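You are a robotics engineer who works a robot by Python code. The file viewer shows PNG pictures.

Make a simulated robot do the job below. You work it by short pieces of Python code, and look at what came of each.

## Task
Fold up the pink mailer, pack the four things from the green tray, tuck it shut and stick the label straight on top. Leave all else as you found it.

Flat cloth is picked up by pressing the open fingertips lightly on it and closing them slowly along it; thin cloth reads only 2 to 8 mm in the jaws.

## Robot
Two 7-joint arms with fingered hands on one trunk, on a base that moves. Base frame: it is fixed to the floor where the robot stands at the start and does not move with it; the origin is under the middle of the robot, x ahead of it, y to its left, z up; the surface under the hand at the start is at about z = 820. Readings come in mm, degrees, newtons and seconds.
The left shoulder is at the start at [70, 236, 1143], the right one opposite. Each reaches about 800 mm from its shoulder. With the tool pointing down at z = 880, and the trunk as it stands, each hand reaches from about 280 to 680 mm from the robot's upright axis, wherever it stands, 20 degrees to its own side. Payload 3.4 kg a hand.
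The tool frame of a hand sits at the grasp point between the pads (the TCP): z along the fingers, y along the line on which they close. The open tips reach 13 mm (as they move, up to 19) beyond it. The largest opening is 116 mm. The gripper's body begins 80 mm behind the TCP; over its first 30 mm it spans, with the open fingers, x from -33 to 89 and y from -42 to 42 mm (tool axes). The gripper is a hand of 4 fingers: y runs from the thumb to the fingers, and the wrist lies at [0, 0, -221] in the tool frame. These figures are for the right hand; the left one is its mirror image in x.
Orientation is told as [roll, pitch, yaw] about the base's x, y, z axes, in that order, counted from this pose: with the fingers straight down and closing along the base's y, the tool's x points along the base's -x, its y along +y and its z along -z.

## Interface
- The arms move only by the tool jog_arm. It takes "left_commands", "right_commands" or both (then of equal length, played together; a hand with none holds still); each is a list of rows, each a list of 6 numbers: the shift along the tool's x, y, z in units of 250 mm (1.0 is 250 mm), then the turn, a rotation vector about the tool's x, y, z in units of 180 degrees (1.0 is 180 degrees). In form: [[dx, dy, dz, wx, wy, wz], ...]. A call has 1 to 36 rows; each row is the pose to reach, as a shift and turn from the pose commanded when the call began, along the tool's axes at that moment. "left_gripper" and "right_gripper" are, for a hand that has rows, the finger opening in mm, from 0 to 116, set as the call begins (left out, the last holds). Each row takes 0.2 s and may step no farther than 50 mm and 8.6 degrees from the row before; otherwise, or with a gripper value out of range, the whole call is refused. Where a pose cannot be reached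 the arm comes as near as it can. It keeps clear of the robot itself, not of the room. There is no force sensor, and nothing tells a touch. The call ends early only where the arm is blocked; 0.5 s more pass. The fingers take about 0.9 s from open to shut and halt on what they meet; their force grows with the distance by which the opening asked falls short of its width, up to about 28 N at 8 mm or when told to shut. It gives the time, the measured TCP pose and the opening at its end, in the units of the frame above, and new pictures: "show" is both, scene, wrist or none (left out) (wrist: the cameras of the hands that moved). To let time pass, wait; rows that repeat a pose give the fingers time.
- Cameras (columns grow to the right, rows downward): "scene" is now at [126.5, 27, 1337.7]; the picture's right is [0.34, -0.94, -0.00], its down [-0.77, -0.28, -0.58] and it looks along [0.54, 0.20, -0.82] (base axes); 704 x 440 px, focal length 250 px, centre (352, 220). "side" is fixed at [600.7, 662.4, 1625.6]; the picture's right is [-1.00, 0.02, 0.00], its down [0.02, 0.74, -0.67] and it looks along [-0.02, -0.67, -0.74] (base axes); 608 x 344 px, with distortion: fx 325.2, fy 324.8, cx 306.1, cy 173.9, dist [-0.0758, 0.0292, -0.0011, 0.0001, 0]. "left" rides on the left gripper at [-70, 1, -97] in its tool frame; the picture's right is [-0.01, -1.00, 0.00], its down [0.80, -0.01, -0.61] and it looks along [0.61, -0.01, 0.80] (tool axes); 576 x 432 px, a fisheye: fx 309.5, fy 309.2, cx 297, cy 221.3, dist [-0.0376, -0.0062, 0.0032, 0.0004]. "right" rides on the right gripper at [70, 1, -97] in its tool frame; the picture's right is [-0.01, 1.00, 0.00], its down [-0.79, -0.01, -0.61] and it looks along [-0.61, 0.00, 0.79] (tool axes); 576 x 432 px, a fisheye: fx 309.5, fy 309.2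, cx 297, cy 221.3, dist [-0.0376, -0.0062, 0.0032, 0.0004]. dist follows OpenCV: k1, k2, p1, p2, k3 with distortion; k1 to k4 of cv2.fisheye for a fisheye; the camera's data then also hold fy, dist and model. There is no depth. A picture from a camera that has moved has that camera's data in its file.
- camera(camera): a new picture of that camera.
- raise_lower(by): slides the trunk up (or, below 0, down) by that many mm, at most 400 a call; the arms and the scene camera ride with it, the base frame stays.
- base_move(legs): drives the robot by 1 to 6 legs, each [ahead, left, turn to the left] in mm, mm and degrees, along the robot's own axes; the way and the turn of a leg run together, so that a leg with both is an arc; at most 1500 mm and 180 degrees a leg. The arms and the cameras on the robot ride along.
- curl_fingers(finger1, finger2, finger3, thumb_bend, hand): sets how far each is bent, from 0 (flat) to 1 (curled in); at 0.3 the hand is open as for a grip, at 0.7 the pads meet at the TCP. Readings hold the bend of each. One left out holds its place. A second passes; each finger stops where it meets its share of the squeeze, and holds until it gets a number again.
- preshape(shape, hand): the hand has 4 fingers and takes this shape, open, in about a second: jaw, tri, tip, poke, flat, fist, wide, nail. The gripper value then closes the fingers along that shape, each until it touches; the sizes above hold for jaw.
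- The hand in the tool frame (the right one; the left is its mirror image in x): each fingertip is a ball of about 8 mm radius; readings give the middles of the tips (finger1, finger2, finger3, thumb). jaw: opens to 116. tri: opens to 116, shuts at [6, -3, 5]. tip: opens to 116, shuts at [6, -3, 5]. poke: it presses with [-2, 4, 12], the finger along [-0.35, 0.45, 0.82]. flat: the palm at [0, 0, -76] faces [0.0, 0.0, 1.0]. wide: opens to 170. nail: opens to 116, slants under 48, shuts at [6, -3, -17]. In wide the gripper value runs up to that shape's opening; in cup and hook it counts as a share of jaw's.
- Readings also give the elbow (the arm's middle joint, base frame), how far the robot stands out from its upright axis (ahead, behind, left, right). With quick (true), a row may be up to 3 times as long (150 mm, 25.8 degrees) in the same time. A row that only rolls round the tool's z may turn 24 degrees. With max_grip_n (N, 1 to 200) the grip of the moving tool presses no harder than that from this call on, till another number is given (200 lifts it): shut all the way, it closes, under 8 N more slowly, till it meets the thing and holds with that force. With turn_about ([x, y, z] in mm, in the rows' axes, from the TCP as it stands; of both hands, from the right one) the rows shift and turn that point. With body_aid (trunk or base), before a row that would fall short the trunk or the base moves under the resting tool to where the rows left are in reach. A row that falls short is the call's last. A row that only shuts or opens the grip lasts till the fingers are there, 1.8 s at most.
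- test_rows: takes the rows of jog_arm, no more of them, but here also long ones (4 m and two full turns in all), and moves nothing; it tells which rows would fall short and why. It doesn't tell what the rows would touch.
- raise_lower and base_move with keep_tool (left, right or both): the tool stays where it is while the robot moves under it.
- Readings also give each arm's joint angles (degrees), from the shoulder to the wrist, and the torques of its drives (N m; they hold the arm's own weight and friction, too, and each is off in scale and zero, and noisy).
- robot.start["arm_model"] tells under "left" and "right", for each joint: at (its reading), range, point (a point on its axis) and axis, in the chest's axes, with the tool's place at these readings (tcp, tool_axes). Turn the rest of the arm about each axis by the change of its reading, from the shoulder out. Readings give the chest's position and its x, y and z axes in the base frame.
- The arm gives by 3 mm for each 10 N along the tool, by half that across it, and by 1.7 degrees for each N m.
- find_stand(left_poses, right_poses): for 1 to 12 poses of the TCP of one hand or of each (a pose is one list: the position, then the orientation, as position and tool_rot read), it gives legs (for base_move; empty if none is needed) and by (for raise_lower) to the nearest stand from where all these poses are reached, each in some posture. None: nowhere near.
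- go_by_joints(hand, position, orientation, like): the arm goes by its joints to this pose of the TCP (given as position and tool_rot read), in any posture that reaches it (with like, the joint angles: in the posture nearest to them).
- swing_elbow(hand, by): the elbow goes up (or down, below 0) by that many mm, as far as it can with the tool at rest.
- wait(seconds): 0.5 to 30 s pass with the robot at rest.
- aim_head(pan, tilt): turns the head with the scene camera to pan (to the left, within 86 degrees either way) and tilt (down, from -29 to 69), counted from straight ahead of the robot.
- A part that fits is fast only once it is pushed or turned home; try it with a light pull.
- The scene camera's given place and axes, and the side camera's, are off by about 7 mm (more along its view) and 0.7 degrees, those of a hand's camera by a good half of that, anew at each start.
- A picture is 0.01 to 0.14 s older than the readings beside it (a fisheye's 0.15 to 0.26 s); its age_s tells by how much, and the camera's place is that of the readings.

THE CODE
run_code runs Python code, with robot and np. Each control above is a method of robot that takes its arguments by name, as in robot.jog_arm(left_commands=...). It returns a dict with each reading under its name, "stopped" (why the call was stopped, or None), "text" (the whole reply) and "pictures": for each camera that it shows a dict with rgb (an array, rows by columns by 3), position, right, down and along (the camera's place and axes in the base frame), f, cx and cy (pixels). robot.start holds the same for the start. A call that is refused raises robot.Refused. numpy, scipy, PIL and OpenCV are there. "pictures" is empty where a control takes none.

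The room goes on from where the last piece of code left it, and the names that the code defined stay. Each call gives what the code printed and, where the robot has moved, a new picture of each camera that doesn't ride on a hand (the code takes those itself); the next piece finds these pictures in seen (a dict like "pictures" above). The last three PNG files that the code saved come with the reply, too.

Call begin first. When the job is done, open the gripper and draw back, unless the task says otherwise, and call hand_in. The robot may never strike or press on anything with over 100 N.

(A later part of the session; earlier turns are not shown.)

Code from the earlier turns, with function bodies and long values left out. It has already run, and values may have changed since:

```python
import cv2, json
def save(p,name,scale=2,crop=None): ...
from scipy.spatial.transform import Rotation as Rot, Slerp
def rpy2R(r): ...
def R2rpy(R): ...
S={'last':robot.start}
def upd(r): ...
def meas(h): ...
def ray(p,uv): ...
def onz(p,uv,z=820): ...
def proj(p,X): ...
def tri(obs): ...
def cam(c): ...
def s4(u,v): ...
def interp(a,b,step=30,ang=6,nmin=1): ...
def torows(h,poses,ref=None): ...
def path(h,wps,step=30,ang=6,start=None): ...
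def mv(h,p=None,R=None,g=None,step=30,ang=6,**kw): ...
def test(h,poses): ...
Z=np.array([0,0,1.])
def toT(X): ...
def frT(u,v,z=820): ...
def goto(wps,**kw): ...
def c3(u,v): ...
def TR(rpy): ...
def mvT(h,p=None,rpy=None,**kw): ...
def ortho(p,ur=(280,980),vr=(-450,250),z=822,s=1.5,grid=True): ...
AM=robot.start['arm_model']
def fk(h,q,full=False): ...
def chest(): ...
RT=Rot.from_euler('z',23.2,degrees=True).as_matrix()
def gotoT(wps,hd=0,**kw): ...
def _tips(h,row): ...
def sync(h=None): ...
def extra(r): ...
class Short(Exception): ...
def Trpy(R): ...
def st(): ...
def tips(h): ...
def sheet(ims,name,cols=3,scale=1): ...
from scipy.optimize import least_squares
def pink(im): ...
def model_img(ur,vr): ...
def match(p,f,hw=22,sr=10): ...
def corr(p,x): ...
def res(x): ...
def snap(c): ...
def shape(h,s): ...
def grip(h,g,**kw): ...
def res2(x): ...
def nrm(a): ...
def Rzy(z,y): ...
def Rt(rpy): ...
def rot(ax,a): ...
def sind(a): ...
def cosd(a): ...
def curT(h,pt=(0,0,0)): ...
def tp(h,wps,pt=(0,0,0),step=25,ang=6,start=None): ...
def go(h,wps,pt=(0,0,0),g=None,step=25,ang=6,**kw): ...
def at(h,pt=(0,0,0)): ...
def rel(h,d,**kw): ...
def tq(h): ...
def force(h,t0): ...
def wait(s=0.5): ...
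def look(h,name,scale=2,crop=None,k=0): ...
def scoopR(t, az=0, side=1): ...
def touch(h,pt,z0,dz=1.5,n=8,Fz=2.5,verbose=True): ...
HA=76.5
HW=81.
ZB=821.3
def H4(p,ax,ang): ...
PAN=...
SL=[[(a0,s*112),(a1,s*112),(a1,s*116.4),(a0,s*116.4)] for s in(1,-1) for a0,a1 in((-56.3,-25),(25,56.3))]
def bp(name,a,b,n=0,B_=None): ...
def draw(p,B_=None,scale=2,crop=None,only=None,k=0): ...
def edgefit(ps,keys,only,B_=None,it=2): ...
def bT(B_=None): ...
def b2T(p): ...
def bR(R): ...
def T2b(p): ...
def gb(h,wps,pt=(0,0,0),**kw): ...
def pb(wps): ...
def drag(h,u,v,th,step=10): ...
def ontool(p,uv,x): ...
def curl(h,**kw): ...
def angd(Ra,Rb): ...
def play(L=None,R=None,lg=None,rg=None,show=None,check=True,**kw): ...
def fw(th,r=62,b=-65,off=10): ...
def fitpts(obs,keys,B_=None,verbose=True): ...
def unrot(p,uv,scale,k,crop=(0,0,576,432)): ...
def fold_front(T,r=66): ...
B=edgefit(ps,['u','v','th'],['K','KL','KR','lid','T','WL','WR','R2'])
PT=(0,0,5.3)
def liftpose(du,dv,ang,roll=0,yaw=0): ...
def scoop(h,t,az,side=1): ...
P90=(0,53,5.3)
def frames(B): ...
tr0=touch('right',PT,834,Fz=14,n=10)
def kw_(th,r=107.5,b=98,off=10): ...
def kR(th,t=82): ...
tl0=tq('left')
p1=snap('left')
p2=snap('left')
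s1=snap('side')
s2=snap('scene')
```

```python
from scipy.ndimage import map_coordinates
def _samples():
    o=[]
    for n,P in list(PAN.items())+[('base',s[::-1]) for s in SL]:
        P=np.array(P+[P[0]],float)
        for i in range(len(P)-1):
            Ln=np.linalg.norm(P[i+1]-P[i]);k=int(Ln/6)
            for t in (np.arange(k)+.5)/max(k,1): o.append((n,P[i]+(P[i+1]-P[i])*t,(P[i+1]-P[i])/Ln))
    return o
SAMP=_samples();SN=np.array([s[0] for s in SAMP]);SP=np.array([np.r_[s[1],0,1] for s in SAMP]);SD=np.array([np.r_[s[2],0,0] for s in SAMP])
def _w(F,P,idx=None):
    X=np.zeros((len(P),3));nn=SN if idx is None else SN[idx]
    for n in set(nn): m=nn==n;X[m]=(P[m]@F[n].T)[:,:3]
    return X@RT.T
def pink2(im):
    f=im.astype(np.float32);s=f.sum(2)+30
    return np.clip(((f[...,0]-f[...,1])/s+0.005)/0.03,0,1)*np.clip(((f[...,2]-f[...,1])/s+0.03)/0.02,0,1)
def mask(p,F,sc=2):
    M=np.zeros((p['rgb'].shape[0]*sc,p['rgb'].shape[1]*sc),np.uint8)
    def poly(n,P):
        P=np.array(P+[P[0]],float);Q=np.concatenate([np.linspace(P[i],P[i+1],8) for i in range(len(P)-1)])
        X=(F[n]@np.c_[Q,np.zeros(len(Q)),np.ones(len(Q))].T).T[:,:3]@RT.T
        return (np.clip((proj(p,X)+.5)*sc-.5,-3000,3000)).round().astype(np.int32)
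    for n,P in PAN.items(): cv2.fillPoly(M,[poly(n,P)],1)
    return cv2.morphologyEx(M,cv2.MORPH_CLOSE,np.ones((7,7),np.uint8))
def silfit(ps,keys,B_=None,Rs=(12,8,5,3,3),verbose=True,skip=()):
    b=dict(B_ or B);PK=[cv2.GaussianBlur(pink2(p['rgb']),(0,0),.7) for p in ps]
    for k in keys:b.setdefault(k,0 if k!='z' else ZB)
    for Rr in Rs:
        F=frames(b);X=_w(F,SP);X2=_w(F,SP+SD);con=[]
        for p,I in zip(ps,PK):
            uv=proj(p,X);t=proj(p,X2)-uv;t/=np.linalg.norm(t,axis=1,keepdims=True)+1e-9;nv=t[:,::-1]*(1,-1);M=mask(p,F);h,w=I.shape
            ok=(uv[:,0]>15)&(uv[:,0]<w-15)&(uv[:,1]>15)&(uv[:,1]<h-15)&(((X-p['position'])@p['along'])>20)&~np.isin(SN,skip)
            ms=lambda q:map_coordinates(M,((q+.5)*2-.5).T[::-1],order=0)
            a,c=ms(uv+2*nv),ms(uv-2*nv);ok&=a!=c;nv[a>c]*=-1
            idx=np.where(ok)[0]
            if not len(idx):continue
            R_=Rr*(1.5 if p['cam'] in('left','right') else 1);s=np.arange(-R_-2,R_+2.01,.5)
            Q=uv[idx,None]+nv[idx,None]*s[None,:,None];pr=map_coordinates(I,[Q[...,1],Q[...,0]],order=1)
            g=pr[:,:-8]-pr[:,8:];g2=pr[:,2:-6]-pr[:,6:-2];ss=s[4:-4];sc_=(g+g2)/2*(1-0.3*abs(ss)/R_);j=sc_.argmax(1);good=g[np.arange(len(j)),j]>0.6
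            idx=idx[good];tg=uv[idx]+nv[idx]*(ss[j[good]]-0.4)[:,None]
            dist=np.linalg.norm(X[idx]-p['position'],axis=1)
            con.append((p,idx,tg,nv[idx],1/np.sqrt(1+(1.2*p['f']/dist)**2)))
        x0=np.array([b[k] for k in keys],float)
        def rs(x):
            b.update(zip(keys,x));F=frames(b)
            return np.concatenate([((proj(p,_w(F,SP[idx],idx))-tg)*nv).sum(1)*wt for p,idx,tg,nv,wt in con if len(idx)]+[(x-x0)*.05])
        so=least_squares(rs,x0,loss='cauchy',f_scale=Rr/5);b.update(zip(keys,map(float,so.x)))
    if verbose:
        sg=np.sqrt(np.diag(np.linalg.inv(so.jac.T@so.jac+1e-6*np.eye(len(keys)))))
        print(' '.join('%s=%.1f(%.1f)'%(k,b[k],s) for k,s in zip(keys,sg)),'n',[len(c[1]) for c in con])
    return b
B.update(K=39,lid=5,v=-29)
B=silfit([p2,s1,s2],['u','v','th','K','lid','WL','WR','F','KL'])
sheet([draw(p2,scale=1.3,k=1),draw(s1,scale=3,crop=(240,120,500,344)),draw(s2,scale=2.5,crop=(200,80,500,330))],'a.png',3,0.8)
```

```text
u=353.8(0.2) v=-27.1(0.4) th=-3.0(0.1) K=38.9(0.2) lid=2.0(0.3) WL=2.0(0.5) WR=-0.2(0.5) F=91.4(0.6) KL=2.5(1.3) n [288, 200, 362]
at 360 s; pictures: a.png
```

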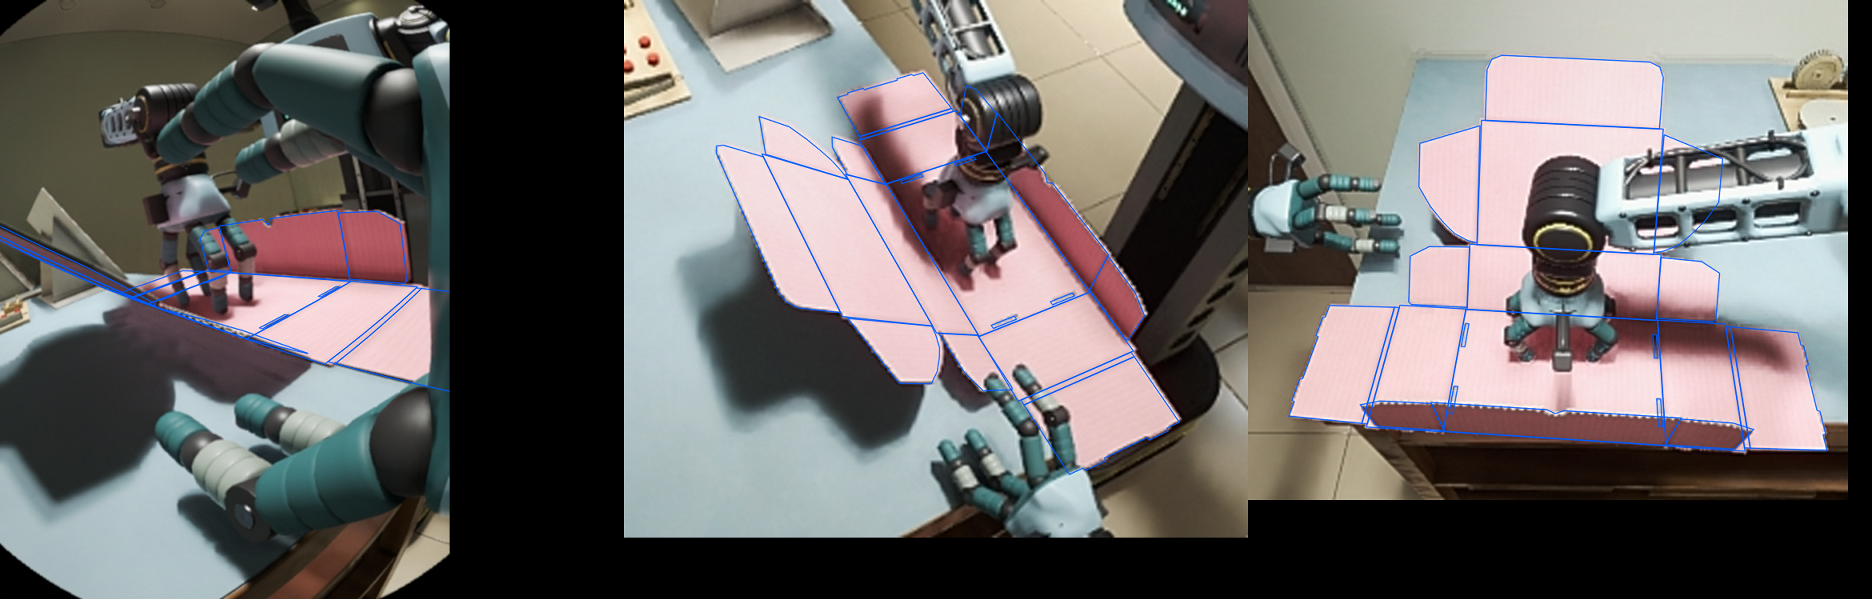

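```python
rel('right',(0,0,110))
gb('right',[((-20,-150,160),(0,0,45))],PT)
go('left',[((440,300,960),kR(0,60))],P90)
r=gotoT([(-40,30,-22)])
r=upd(robot.aim_head(pan=15,tilt=55))
st()
ps=[snap('scene'),snap('side')]
B=silfit(ps,['u','v','th','K','lid'])
PB=(0,66,5.3)
def lidpose(K,lam,r,b=75,roll=None,phi=5,off=10):
    La=K+lam;e=np.array([cosd(La),0,sind(La)]);n=np.array([sind(La),0,-cosd(La)])
    p=np.array([HA+HW*cosd(K),b,HW*sind(K)])+e*(r-HW)+n*off
    Lr=La if roll is None else roll;n=np.array([sind(Lr),0,-cosd(Lr)])
    return p,Rzy(-np.array([0,1,0])*cosd(phi)-n*sind(phi),-n)
wps=[lidpose(39,2,190,b=230,roll=60,off=20),lidpose(39,2,190,roll=60,off=20)]
print([Trpy(RT@w[1]) for w in wps])
def ik(h,p,R,q0=None,n=60,verbose=False):
    c,Rc=chest();pc=Rc.T@(p-c);Rl=Rc.T@R;rg=np.array(AM[h]['range']);q0=np.array(q0 if q0 is not None else S['last'][h+'_joint angles'],float)
    def f(q):
        pp,RR=fk(h,q);return np.r_[pp-pc,Rot.from_matrix(Rl.T@RR).as_rotvec()*200,(q-q0)*0.02]
    so=least_squares(f,np.clip(q0,rg[:,0]+1,rg[:,1]-1),bounds=(rg[:,0],rg[:,1]),max_nfev=n)
    return so.x.round(),round(float(np.linalg.norm(so.fun[:6])),1)
for w in wps+[lidpose(80,20,135),lidpose(137,23,130)]:
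    P=tp('left',pb([w]),PB)[-1];print(ik('left',*P,q0=[40,40,-40,70,-40,70,30]))
```

```text
left [ 490.7  138.2 1009.2] [-60.1   0.  -21.4] jaw 90.5 err [-0.   0.  -0.2] q [ 44  76 -40  87 -41  86 -83] elb [ 277.  434. 1105.]
right [ 216.3 -241.   986.5] [ 0.1  0.2 20.6] jaw 59.9 err [-0.6  0.1  0.7] q [108  55 -96 132 104 -90 -56] elb [  20. -476. 1206.]
t 369.0 base [-40.  29.] -22.0 chest z 1150.8
u=353.8(0.2) v=-26.3(0.4) th=-3.1(0.1) K=38.6(1.0) lid=3.0(1.5) n [380, 216]
[array([ 95.,  60., 180.]), array([ 95.,  60., 180.])]
(array([ 53.,  40., -26.,  11., -48., 100.,   9.]), 55.2)
(array([ 58.,  26., -38.,  11., -41.,  90.,   8.]), 31.5)
(array([ 19.,  50., -18.,  83., -39.,  70.,  -9.]), 0.0)
(array([-23.,  25.,  20., 126., -68.,  75., -51.]), 0.0)
at 369 s; pictures: scene, side
```

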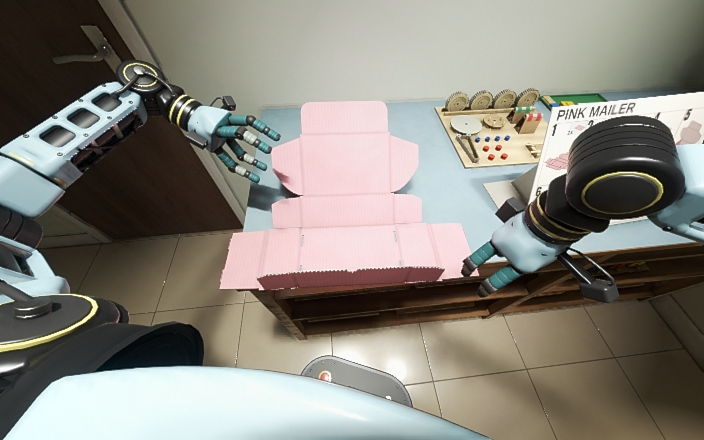

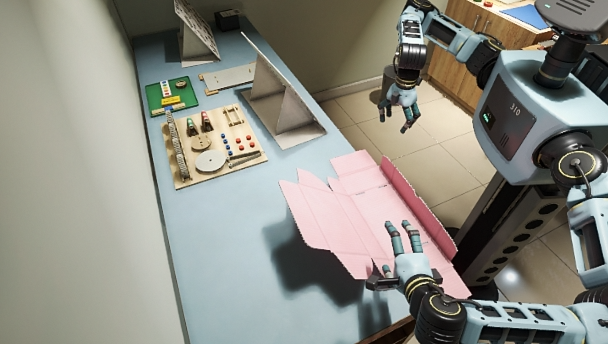

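```python
gb('right',[((12,-250,120),(0,0,90))],PT,g=76)
gb('right',[((12,-250,18),None)],PT,step=20)
tr0=touch('right',PT,833,Fz=18,n=10,verbose=False);print(force('right',tr0))
P70=(0,-43,5.3)
def strad(K,lam,r=135,b=100,phi=6,off=10):
    p,R=lidpose(K,lam,r,b,None,phi,off);La=K+lam;n=np.array([sind(La),0,-cosd(La)])
    return p,Rzy(R[:,2],-n)
# turn the hand over in free air, left of the blank
go('left',[((470,230,1000),scoopR(50,-90))],g=70)
Rg=bR(strad(39,2)[1]);Rc=curT('left')[1]
go('left',[((470,230,990),Rc@rot(Z,-70)),((480,220,960),Rg)])
gb('left',[strad(39,2,b=225,off=22)],P70)
st()
p=snap('left');save(draw(p,scale=1.5,k=3),'a.png',1)
```

```text
[ 0.7 -3.1 23.1]
left [531.5 197.6 920.7] [ 96.1  41.  176.8] jaw 70.7 err [-1.7 -1.5 -2.3] q [ 28  60 -40  50 -14  96  26] elb [ 283.  400. 1029.]
right [ 352.6 -276.6  834.9] [-0.1  0.  87. ] jaw 69.2 err [0.3 0.1 8.6] q [  86   37 -102   95   86  -76 -139] elb [ 102. -433. 1133.]
t 387.9 base [-40.  29.] -22.0 chest z 1154.0
at 388 s; pictures: scene, side, a.png
```

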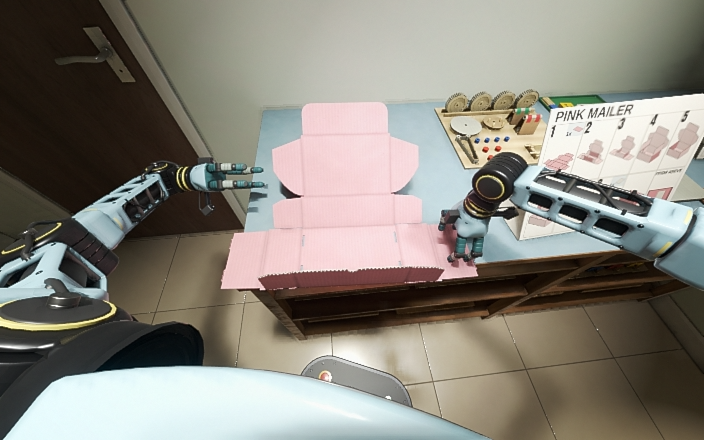

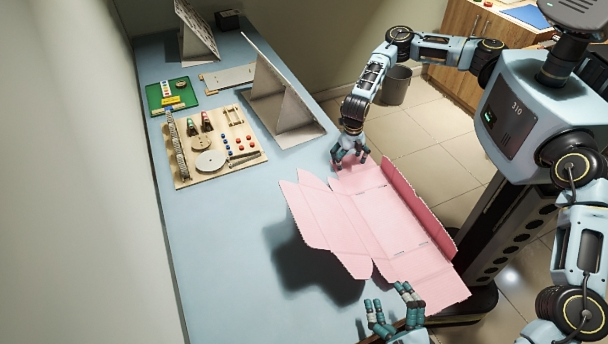

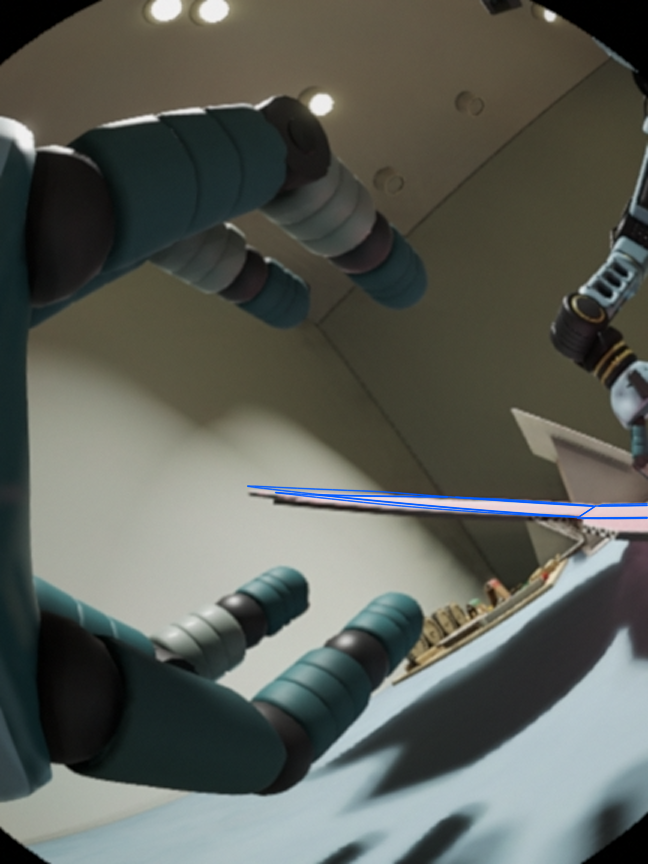

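```python
lamf=lambda K,K0:np.interp(K,[K0,K0+38,140],[3,18,22])
gb('left',[strad(39,2,b=103,off=20)],P70,step=15)
gb('left',[strad(K,lamf(K,39),b=103) for K in range(39,81,4)],P70,step=12)
ps=[snap('scene'),snap('side'),snap('left')]
b=silfit(ps,['u','v','th','K','lid','WL'],dict(B,K=79,lid=18))
print(force('right',tr0))
sheet([draw(ps[2],b,scale=1.3,k=3),draw(ps[1],b,scale=3,crop=(240,100,500,344)),draw(ps[0],b,scale=2.5,crop=(200,80,500,330))],'a.png',3,0.8)
```

```text
u=354.2(0.3) v=-26.9(0.4) th=-2.9(0.1) K=86.5(0.3) lid=1.4(0.4) WL=3.9(0.7) n [355, 280, 248]
[-0.3 -0.9 21.5]
at 393 s; pictures: scene, side, a.png
```

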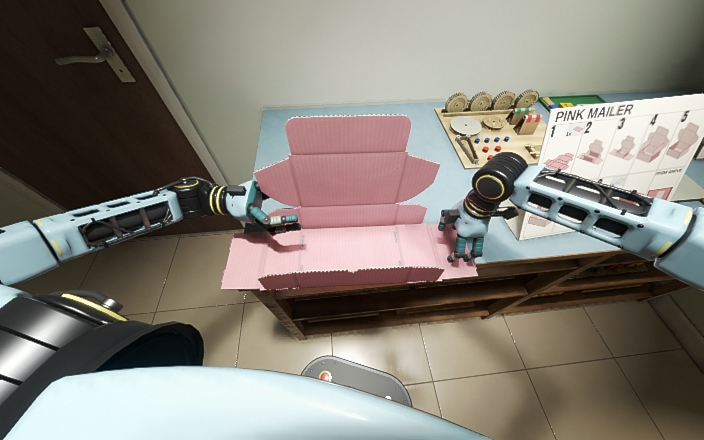

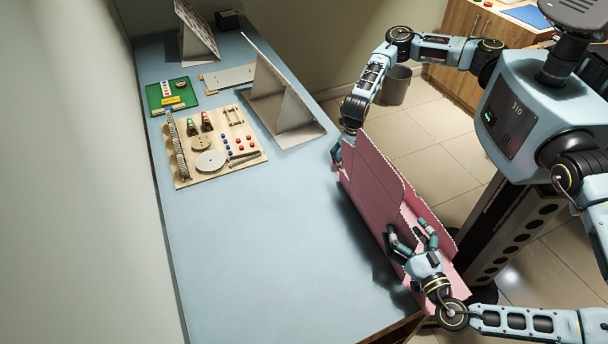

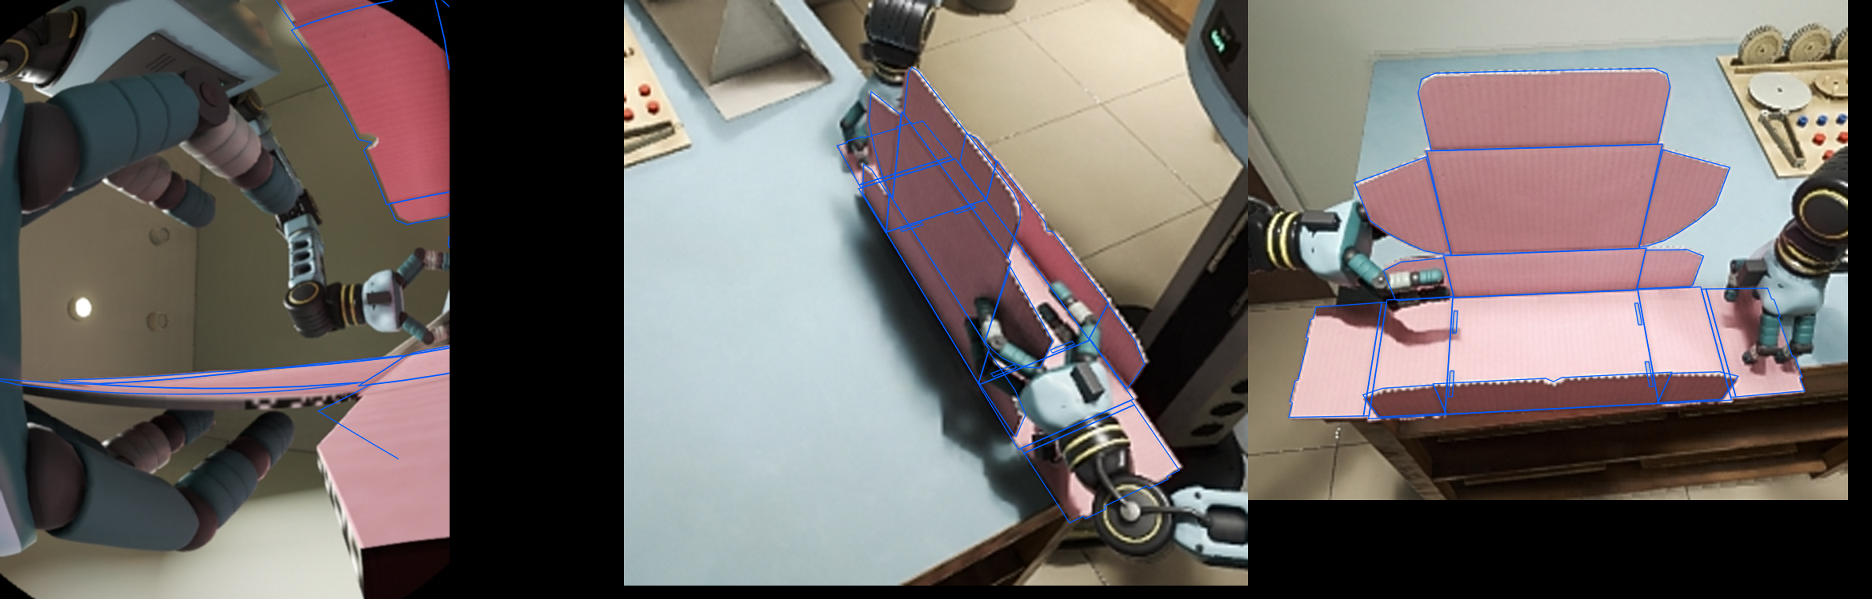

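```python
B.update(u=354.2,v=-26.9,th=-2.9)
gb('left',[strad(K,2,b=103,phi=3) for K in range(88,119,5)],P70,step=12)
ps=[snap('scene'),snap('side'),snap('left')]
b=silfit(ps,['u','v','th','K','lid','WL'],dict(B,K=118,lid=2))
gb('left',[strad(K,2,b=103,phi=3) for K in range(113,66,-5)]+[strad(70,2,b=103,off=30,phi=3),strad(70,2,b=235,off=30,phi=3)],P70,step=15)
ps=[snap('scene'),snap('side'),snap('left')]
B=silfit(ps,['u','v','th','K','lid','WL','KL'],dict(b,K=74,lid=2))
sheet([draw(ps[2],scale=1.3,k=3),draw(ps[1],scale=3,crop=(240,100,500,344)),draw(ps[0],scale=2.5,crop=(200,80,500,330))],'a.png',3,0.8)
```

```text
u=352.4(0.3) v=-28.2(0.7) th=-2.7(0.1) K=113.5(1.3) lid=8.7(1.7) WL=10.4(1.7) n [243, 275]
u=352.7(0.3) v=-26.7(0.4) th=-2.8(0.1) K=70.9(0.3) lid=1.7(0.5) WL=3.7(1.1) KL=3.8(0.8) n [366, 180, 113]
at 400 s; pictures: scene, side, a.png
```

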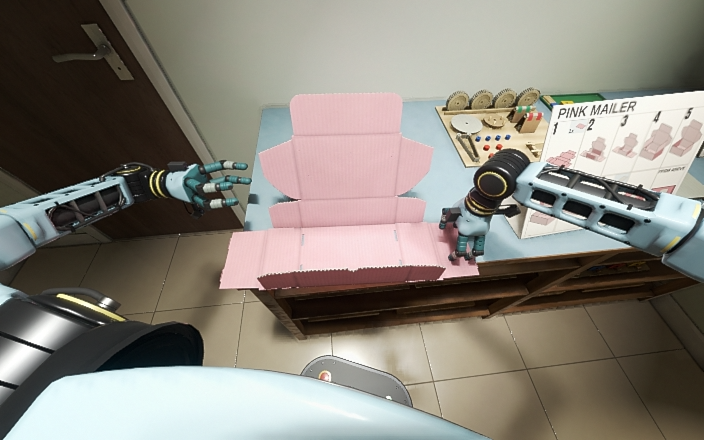

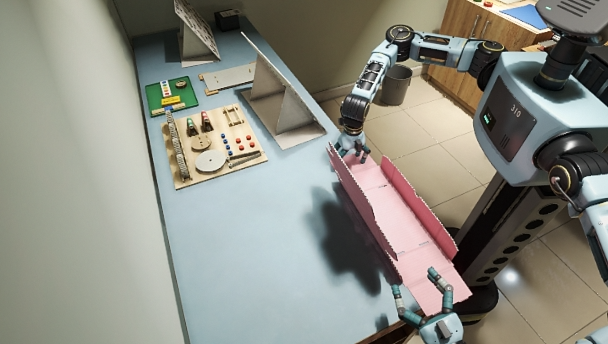

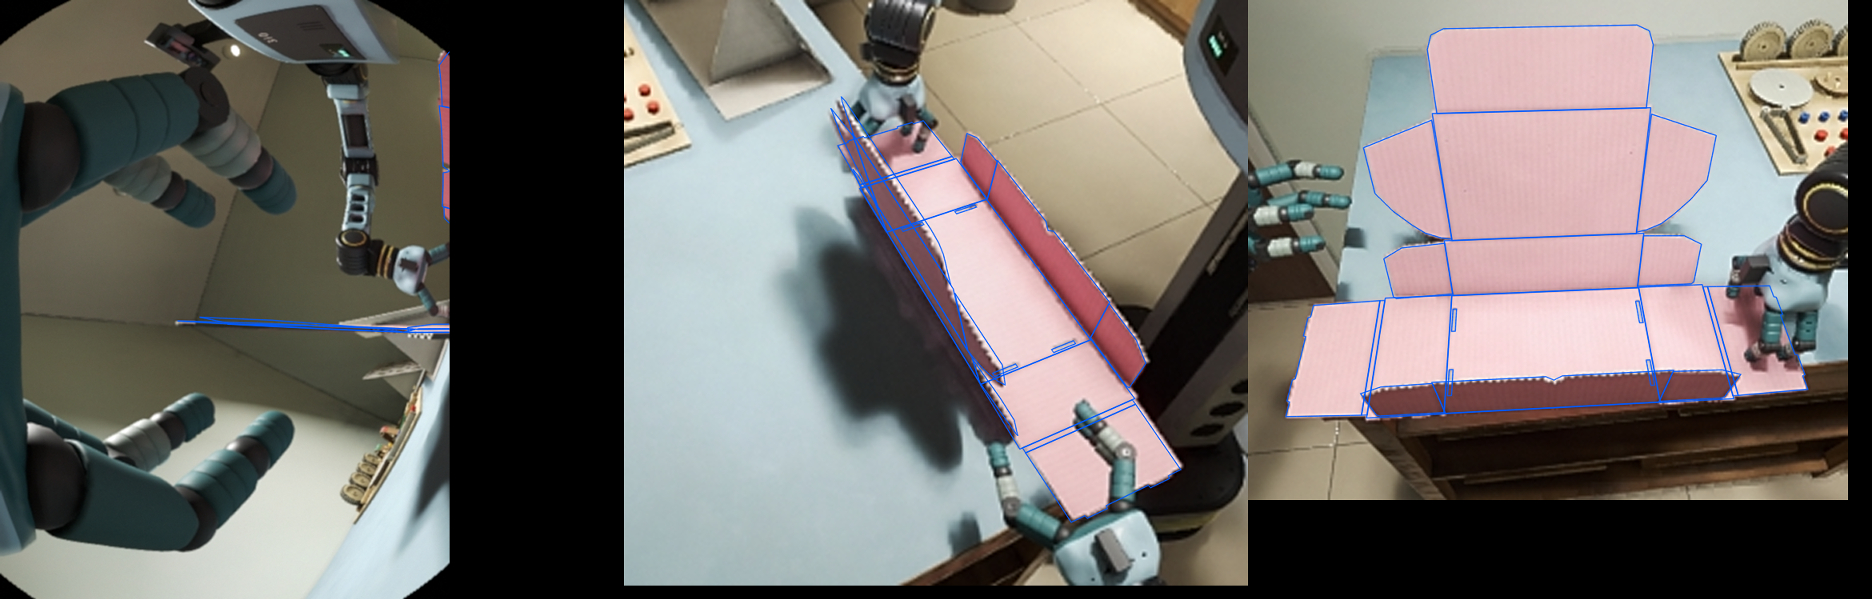

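```python
grip('left',116)
def lp(K,lam=2,b=70,off=10,r=120): return lidpose(K,lam,r,b=b,roll=max(K+lam,90),phi=4,off=off)
gb('left',[lp(71,b=240,off=25),lp(71,off=25)],PB)
def overK(T):
    gb('left',[lp(K,np.interp(K,[71,115],[2,6])) for K in np.linspace(72,T,14)],PB,step=12)
    ps=[snap('scene'),snap('side')]
    b=silfit(ps,['u','v','th','K','lid'],dict(B,K=T-2,lid=8))
    gb('left',[lp(K,2) for K in np.linspace(T-3,74,11)],PB,step=15)
    return ps,b
ps0,b0=overK(134)
ps=[snap('scene'),snap('side'),snap('left')]
B=silfit(ps,['u','v','th','K','lid','WL','KL'],dict(b0,K=87,lid=2))
sheet([draw(ps0[1],b0,scale=3,crop=(240,100,500,344)),draw(ps[1],scale=3,crop=(240,100,500,344)),draw(ps[0],scale=2.5,crop=(200,80,500,330))],'a.png',3,0.7)
```

```text
u=352.2(0.2) v=-28.9(0.6) th=-2.7(0.1) K=135.1(2.3) lid=4.0(3.1) n [346, 270]
u=353.0(0.3) v=-27.7(0.4) th=-2.6(0.1) K=89.3(0.5) lid=1.6(0.7) WL=4.4(1.2) KL=0.4(1.5) n [361, 259, 93]
at 411 s; pictures: scene, side, a.png
```

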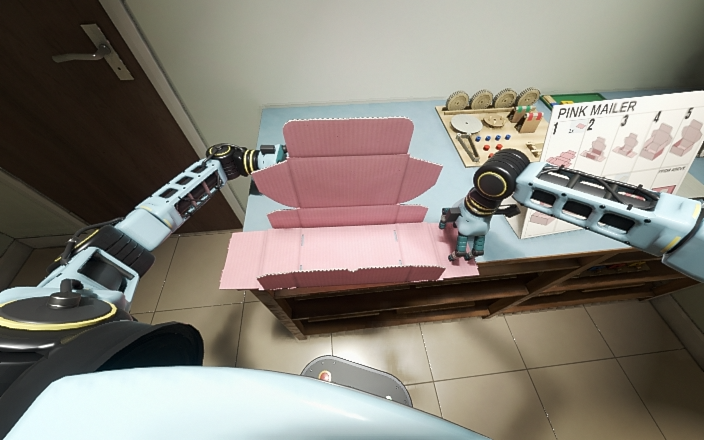

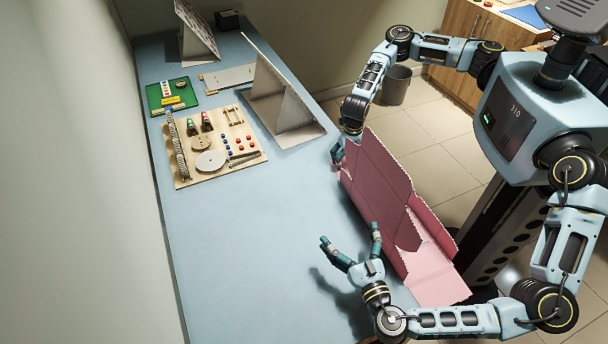

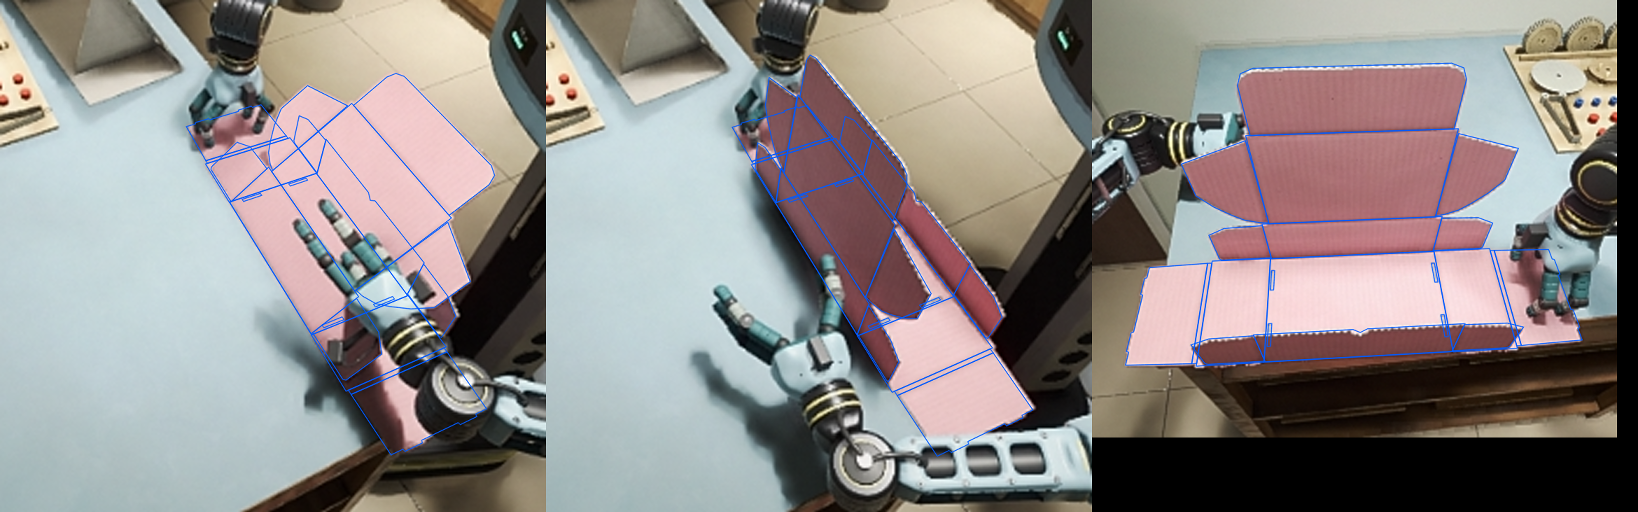

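```python
gb('left',[lp(74,b=245,off=20)],PB)
go('left',[((450,240,980),Rt((0,0,180)))])
shape('left','poke');wait(.5);print(S['last']['left_fingertips'])
r=curl('left',thumb_bend=0.4);wait(1);print(S['last']['left_bend'],S['last']['left_fingertips'])
def handsph(h,tps=None):
    m=1 if h=='right' else -1
    tps=np.array(S['last'][h+'_fingertips'] if tps is None else tps,float);o=[];tag=[]
    for i,(t,(bx,by)) in enumerate(zip(tps,[(19*m,24),(-19*m,24),(-19*m,-24),(19*m,-24)])):
        M=np.array([bx,by,-82.]);d=t-M;D=min(np.linalg.norm(d),97.5);e=nrm(d);ca=np.clip((43**2+D*D-55**2)/(2*43*D),-1,1)
        s=np.sign(by);n=nrm(np.array([0,s*e[2],-s*e[1]]));P=M+43*(e*ca+n*np.sqrt(1-ca*ca))
        for f in(0,.33,.66,1):o.append([*(M+(P-M)*f),12]);tag.append('p%d'%i)
        for f,rr in((.25,10.5),(.5,9),(.75,8.5)):o.append([*(P+(t-P)*f),rr]);tag.append('d%d'%i)
        o.append([*t,8.5]);tag.append('t%d'%i)
    for z in(-97,-120):
        for x in(-13,13):
            for y in(-22,0,22):o.append([x,y,z,21]);tag.append('body')
    for z,rr in((-145,33),(-170,36),(-221,52)):o.append([0,0,z,rr]);tag.append('wrist')
    for x,y,z,rr in((76,0,-106,19),(50,0,-120,12),(-38,0,-128,19)):o.append([x*m,y,z,rr]);tag.append('cam')
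    return np.array(o),np.array(tag)
def drawhand(im,p,h,scale,crop):
    Sx,_=handsph(h);P,R=meas(h);X=P+Sx[:,:3]@R.T;uv=(proj(p,X)-crop[:2]+.5)*scale-.5
    for q,x,s in zip(uv,X,Sx):cv2.circle(im,tuple(q.round().astype(int)),int(s[3]*p['f']*scale/((x-p['position'])@p['along'])),(255,255,0),1)
    return im
sd2=snap('side');sc2=snap('scene');ims=[]
for p in(sc2,sd2):
    for h in('left','right'):
        c=proj(p,meas(h)[0]+Z*90)[0].astype(int);cr=np.array([max(c[0]-60,0),max(c[1]-70,0),c[0]+60,c[1]+70]);ims.append(drawhand(draw(p,scale=4,crop=tuple(cr),only=[]),p,h,4,cr))
sheet(ims,'a.png',4,0.9)
```

```text
[[-19.2, 12.1, -21.4], [19.4, 13.9, -21.0], [18.9, -12.6, -21.2], [-0.9, 1.4, 6.2]]
[0.73, 0.73, 0.73, 0.4] [[-19.2, 12.1, -21.4], [19.4, 13.9, -21.0], [18.9, -12.6, -21.2], [-17.8, -51.2, 4.9]]
at 422 s; pictures: scene, side, a.png
```

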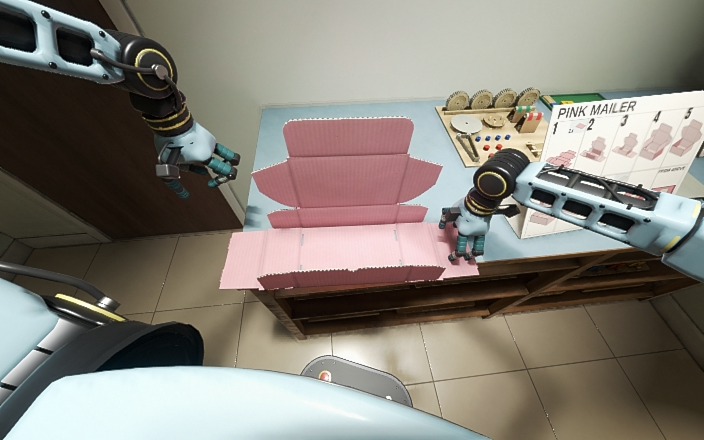

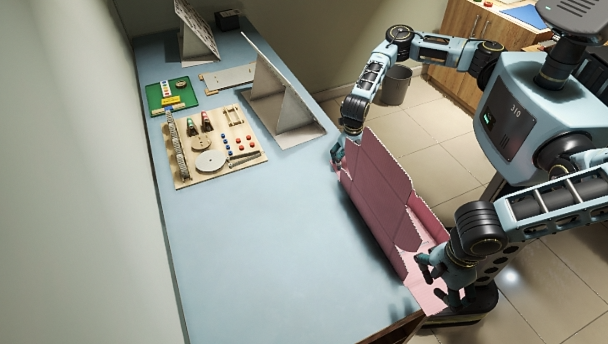

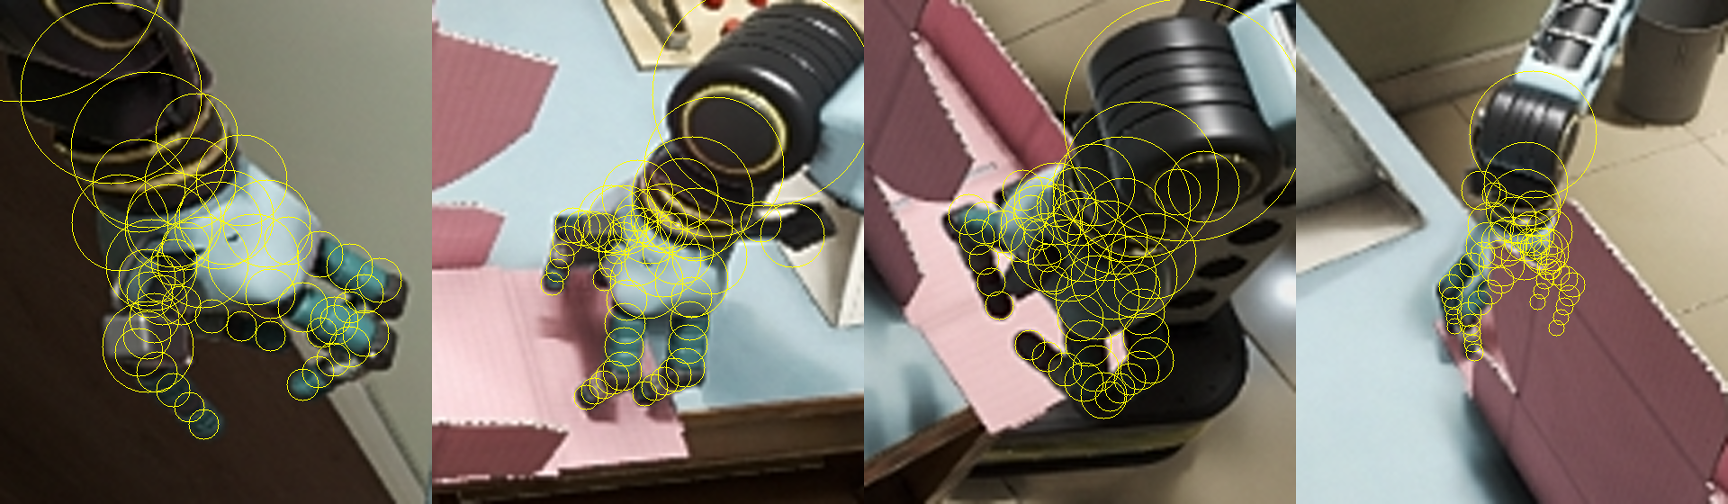

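```python
def polydist(P2,poly):
    poly=np.array(poly,float);A=poly;Bq=np.roll(poly,-1,0);d=Bq-A
    w=P2[:,None]-A;t=np.clip((w*d).sum(2)/(d*d).sum(1),0,1);dist=np.linalg.norm(w-t[...,None]*d,axis=2).min(1)
    y=P2[:,1:2];cond=(A[:,1]>y)!=(Bq[:,1]>y);xi=A[:,0]+(y-A[:,1])*d[:,0]/np.where(d[:,1]==0,1e-9,d[:,1])
    ins=((cond&(P2[:,:1]<xi)).sum(1)%2)==1
    return np.where(ins,0,dist)
CARDT=np.array([[352,-437,820],[378,-850,820],[527,-860,1075],[500,-445,1075]],float)
def carddist(X):
    o=CARDT[0];e1=nrm(CARDT[1]-o);n=nrm(np.cross(e1,CARDT[3]-o));e2=np.cross(n,e1)
    Q=(X-o)@np.stack([e1,e2,n],1);P=((CARDT-o)@np.stack([e1,e2],1))
    return np.hypot(polydist(Q[:,:2],P),Q[:,2])
def clear(X,rad,B_,skip=(),detail=False):
    """X: sphere centres in T frame"""
    F=frames(B_);D={}
    for n,P in PAN.items():
        if n in skip:continue
        Q=(X-F[n][:3,3])@F[n][:3,:3];D[n]=np.hypot(polydist(Q[:,:2],P),Q[:,2])-1.5-rad
    D['table']=np.linalg.norm(np.stack([np.maximum(297-X[:,0],0),np.maximum(X[:,1]-246,0),np.maximum(X[:,2]-820,0)],1),axis=1)-rad
    D['card']=carddist(X)-rad-15
    if detail:return D
    return np.min(list(D.values()),0)
def report(h,p,R,pt,B_,tps=None,ex=(),n=3):
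    Sx,tag=handsph(h,tps);m=~np.isin(tag,ex);X=p+(Sx[m,:3]-pt)@R.T;D=clear(X,Sx[m,3],B_,detail=True)
    o=sorted((float(v.min()),k,tag[m][v.argmin()]) for k,v in D.items())[:n]
    return ' '.join('%s/%s:%.0f'%(k,t,d) for d,k,t in o)
def earpt(name,phi,r=56,z=52,off=10):
    fs=-1 if name[0]=='F' else 1;s=1 if name[1]=='L' else -1
    e=np.array([-fs*sind(phi),s*cosd(phi),0]);n=np.array([fs*cosd(phi),s*sind(phi),0])
    return np.array([fs*HA,s*117.5,z])+e*r+n*off
def planrot(h,pts,Bs,pt,cands,ex,cap=14,wm=0.04,tps=None,pref=None):
    Sx,tag=handsph(h,tps);m=~np.isin(tag,ex);Sx=Sx[m];Rs=np.array([bR(c) for c in cands]);off=np.einsum('cij,sj->csi',Rs,Sx[:,:3]-pt)
    q=Rot.from_matrix(Rs).as_quat();Dm=np.degrees(2*np.arccos(np.clip(abs(q@q.T),0,1)))
    cost=[];cl=[]
    for p,b in zip(pts,Bs):
        c=clear((off+b2T(p)).reshape(-1,3),np.tile(Sx[:,3],len(Rs)),b).reshape(len(Rs),-1).min(1);cl.append(c)
        cost.append(np.maximum(cap-c,0)**2*.2+(pref if pref is not None else 0))
    acc=cost[0];bk=[]
    for c in cost[1:]:
        M=acc[:,None]+wm*Dm**2/10+wm*Dm;bk.append(M.argmin(0));acc=M.min(0)+c
    i=[int(acc.argmin())]
    for b in bk[::-1]:i.append(int(b[i[-1]]))
    i=i[::-1];return i,[round(float(c[k])) for c,k in zip(cl,i)]
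def leanR(yaw,la,lb): 
    # wrist leans la degrees toward +a and lb toward +b
    return rot((0,1,0),la)@rot((1,0,0),-lb)@Rt((0,0,yaw))
THL=np.array(S['last']['left_fingertips'][3])
PH=[-12,0,15,30,45,60,75,90,105,120,135]
C=[(y,la,lb) for y in range(-120,200,15) for la in(-30,-20,-10,0,10) for lb in(0,10,20,30,40)]
cands=[leanR(*c) for c in C];pref=np.array([(c[1]**2+c[2]**2)*0.0005 for c in C])
PLAN={}
for name,other in(('KL',{}),('FL',{'KL':88})):
    i,cl=planrot('left',[earpt(name,f) for f in PH],[dict(B,**other,**{name:max(f,0)}) for f in PH],THL,cands,['t3','d3'],pref=pref)
    PLAN[name]=[C[k] for k in i];print(name,PLAN[name],cl)
```

```text
KL [(15, -10, 20), (15, -10, 20), (15, -10, 20), (15, -10, 10), (15, -10, 10), (15, -10, 10), (15, -10, 10), (15, -10, 10), (15, -20, 10), (15, -20, 10), (15, -20, 10)] [14, 19, 20, 19, 23, 24, 24, 18, 17, 14, 14]
FL [(180, -10, 30), (180, -10, 30), (180, -10, 30), (180, -10, 30), (180, -10, 20), (180, -10, 10), (180, -10, 10), (180, -10, 10), (180, -10, 10), (180, -10, 10), (180, -10, 10)] [14, 19, 21, 19, 17, 17, 16, 20, 21, 19, 18]
at 422 s; pictures: none, as the robot has not moved
```

```python
def earR(name,f):
    P=np.array(PLAN[name],float);return leanR(*[np.interp(f,PH,P[:,k]) for k in range(3)])
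def earpath(name,f0,f1,off=10,d=7):
    return [(earpt(name,f,off=off),earR(name,f)) for f in np.linspace(f0,f1,int(abs(f1-f0)/d)+2)]
w0=earpath('KL',-14,-14)[0]
go('left',[((450,240,980),Rt((0,0,100))),((470,240,960),bR(w0[1]))])
gb('left',[(w0[0]+(0,50,15),None),w0],THL)
gb('left',earpath('KL',-14,60),THL,step=12)
ps=[snap('scene'),snap('side')]
b=silfit(ps,['u','v','th','K','KL'],dict(B,KL=60))
gb('left',earpath('KL',60,130),THL,step=12)
ps0=[snap('scene'),snap('side'),snap('left')]
gb('left',earpath('KL',130,65,off=12),THL,step=12)
ps=[snap('scene'),snap('side'),snap('left')]
B=silfit(ps,['u','v','th','K','lid','KL'],dict(B,KL=85))
sheet([draw(ps0[2],dict(B,KL=130),scale=1.3),draw(ps[2],scale=1.3),draw(ps[0],scale=4,crop=(215,150,395,300))],'a.png',3,0.8)
```

```text
Traceback (most recent call last):
  File "code56", line 9, in <module>
    gb('left',earpath('KL',-14,60),THL,step=12)
    ~~^^^^^^^^^^^^^^^^^^^^^^^^^^^^^^^^^^^^^^^^^
  File "code30", line 8, in gb
    return go(h,pb(wps),pt,**kw)
  File "code21", line 21, in go
    return play(L=ps,lg=g,**kw) if h=='left' else play(R=ps,rg=g,**kw)
           ~~~~^^^^^^^^^^^^^^^^
  File "code35", line 18, in play
    if 'every row is in reach' not in t: raise Short('chunk %d/%d: '%(i,n)+' | '.join(l for l in t['text'].split('\n') if 'fingertips at' not in l))
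                                         ^^^^^^^^^^^^^^^^^^^^^^^^^^^^^^^^^^^^^^^^^^^^^^^^^^^^^^^^^^^^^^^^^^^^^^^^^^^^^^^^^^^^^^^^^^^^^^^^^^^^^^^^^^^
Short: chunk 0/12: left hand would fall short: row 12 (row 12: joint 4 at its end (1 is at the shoulder); short by 8.0 mm and 0.0 degrees; the last pose is in reach with the trunk moved by 50.0 mm; with body_aid the robot looks for a place from which the rows are in reach)
at 431 s; pictures: scene, side
```

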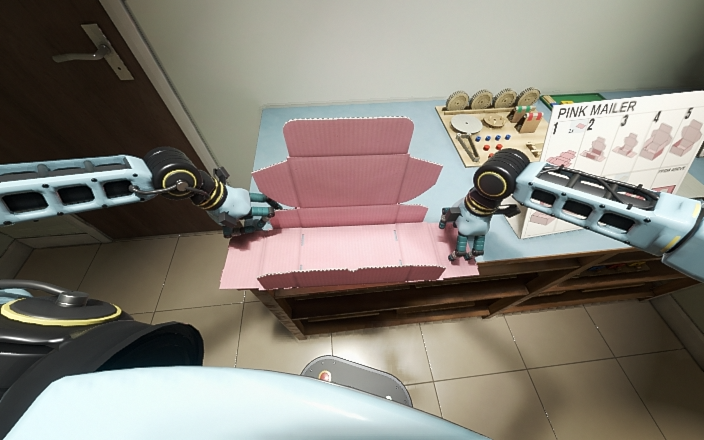

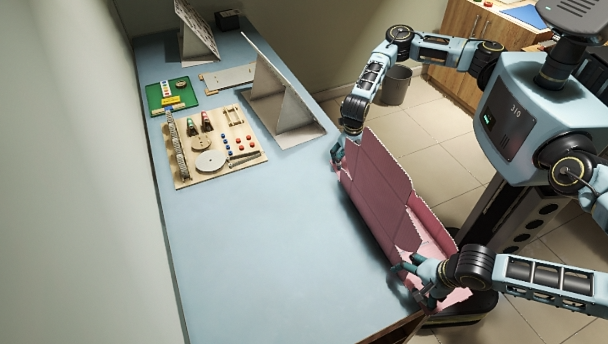

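```python
gb('left',[(w0[0]+(0,70,15),None),(w0[0]+(0,130,120),None)],THL)
rel('right',(0,0,150))
r=upd(robot.raise_lower(by=50));sync()
r=gotoT([(-130,29,-22),(-130,29,0),(-130,-20,0)])
r=upd(robot.aim_head(pan=0,tilt=48))
st()
ps=[snap('scene'),snap('side')]
B=silfit(ps,['u','v','th','K','lid','KL','F'])
```

```text
left [ 207.4  423.8 1028.2] [-21.9  -4.5  33.9] fingers 54.1 err [1.8 0.3 0. ] q [ 42 126 -53 120 -50  58 -66] elb [-147.  448. 1310.]
right [ 350.4 -153.9 1024.7] [1.000e-01 1.000e-01 1.092e+02] jaw 73.9 err [-0.7 -0.8 -1. ] q [ 102   38  -96   98  100  -90 -140] elb [ 169. -401. 1239.]
t 441.1 base [-130.  -19.] 0.5 chest z 1195.2
u=354.5(0.3) v=-26.6(0.4) th=-2.8(0.1) K=89.3(0.7) lid=1.9(1.0) KL=1.4(1.6) F=89.0(0.8) n [353, 284]
at 441 s; pictures: scene, side
```

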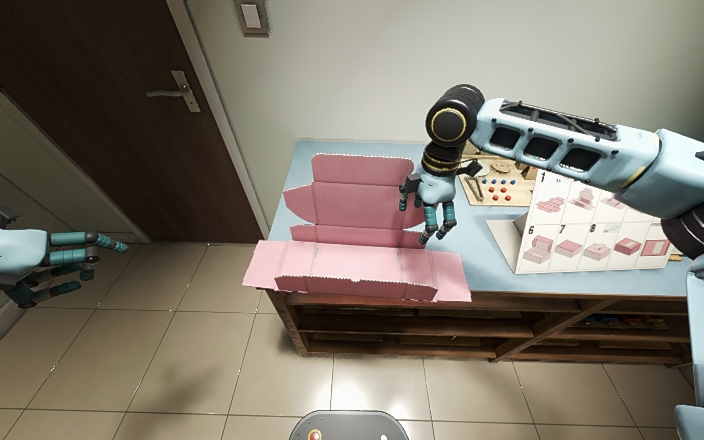

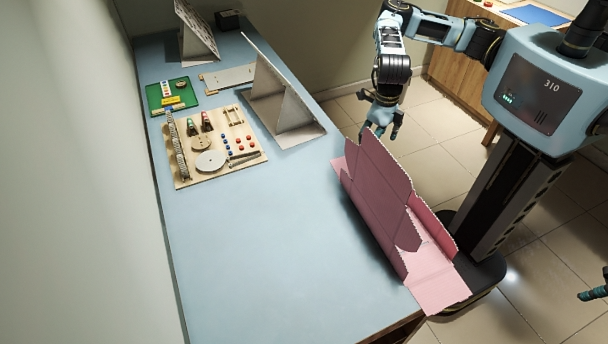

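```python
gb('right',[((-8,-60,170),(0,0,90))],PT,g=50)
gb('right',[((-4,-60,18),None)],PT,step=20)
tr0=touch('right',PT,833,Fz=13,n=10,verbose=False);print(force('right',tr0))
w0=earpath('KL',-14,-14)[0]
gb('left',[(w0[0]+(0,130,100),w0[1]),(w0[0]+(0,50,15),None),w0],THL)
gb('left',earpath('KL',-14,60),THL,step=12)
ps=[snap('scene'),snap('side')]
b=silfit(ps,['u','v','th','K','KL'],dict(B,KL=60))
gb('left',earpath('KL',60,130),THL,step=12)
ps0=[snap('scene'),snap('right'),snap('left')]
gb('left',earpath('KL',130,65,off=12),THL,step=12)
ps=[snap('scene'),snap('right'),snap('left')]
B['KL']=85
sheet([draw(ps0[1],dict(B,KL=130),scale=1.3,k=3),draw(ps[1],scale=1.3,k=3),draw(ps[2],scale=1.3)],'a.png',3,0.8)
```

```text
[-1.3 -4.2 15.1]
u=343.7(0.3) v=-27.6(0.6) th=1.6(0.1) K=97.6(0.1) KL=26.3(3.4) n [328, 277]
at 462 s; pictures: scene, side, a.png
```

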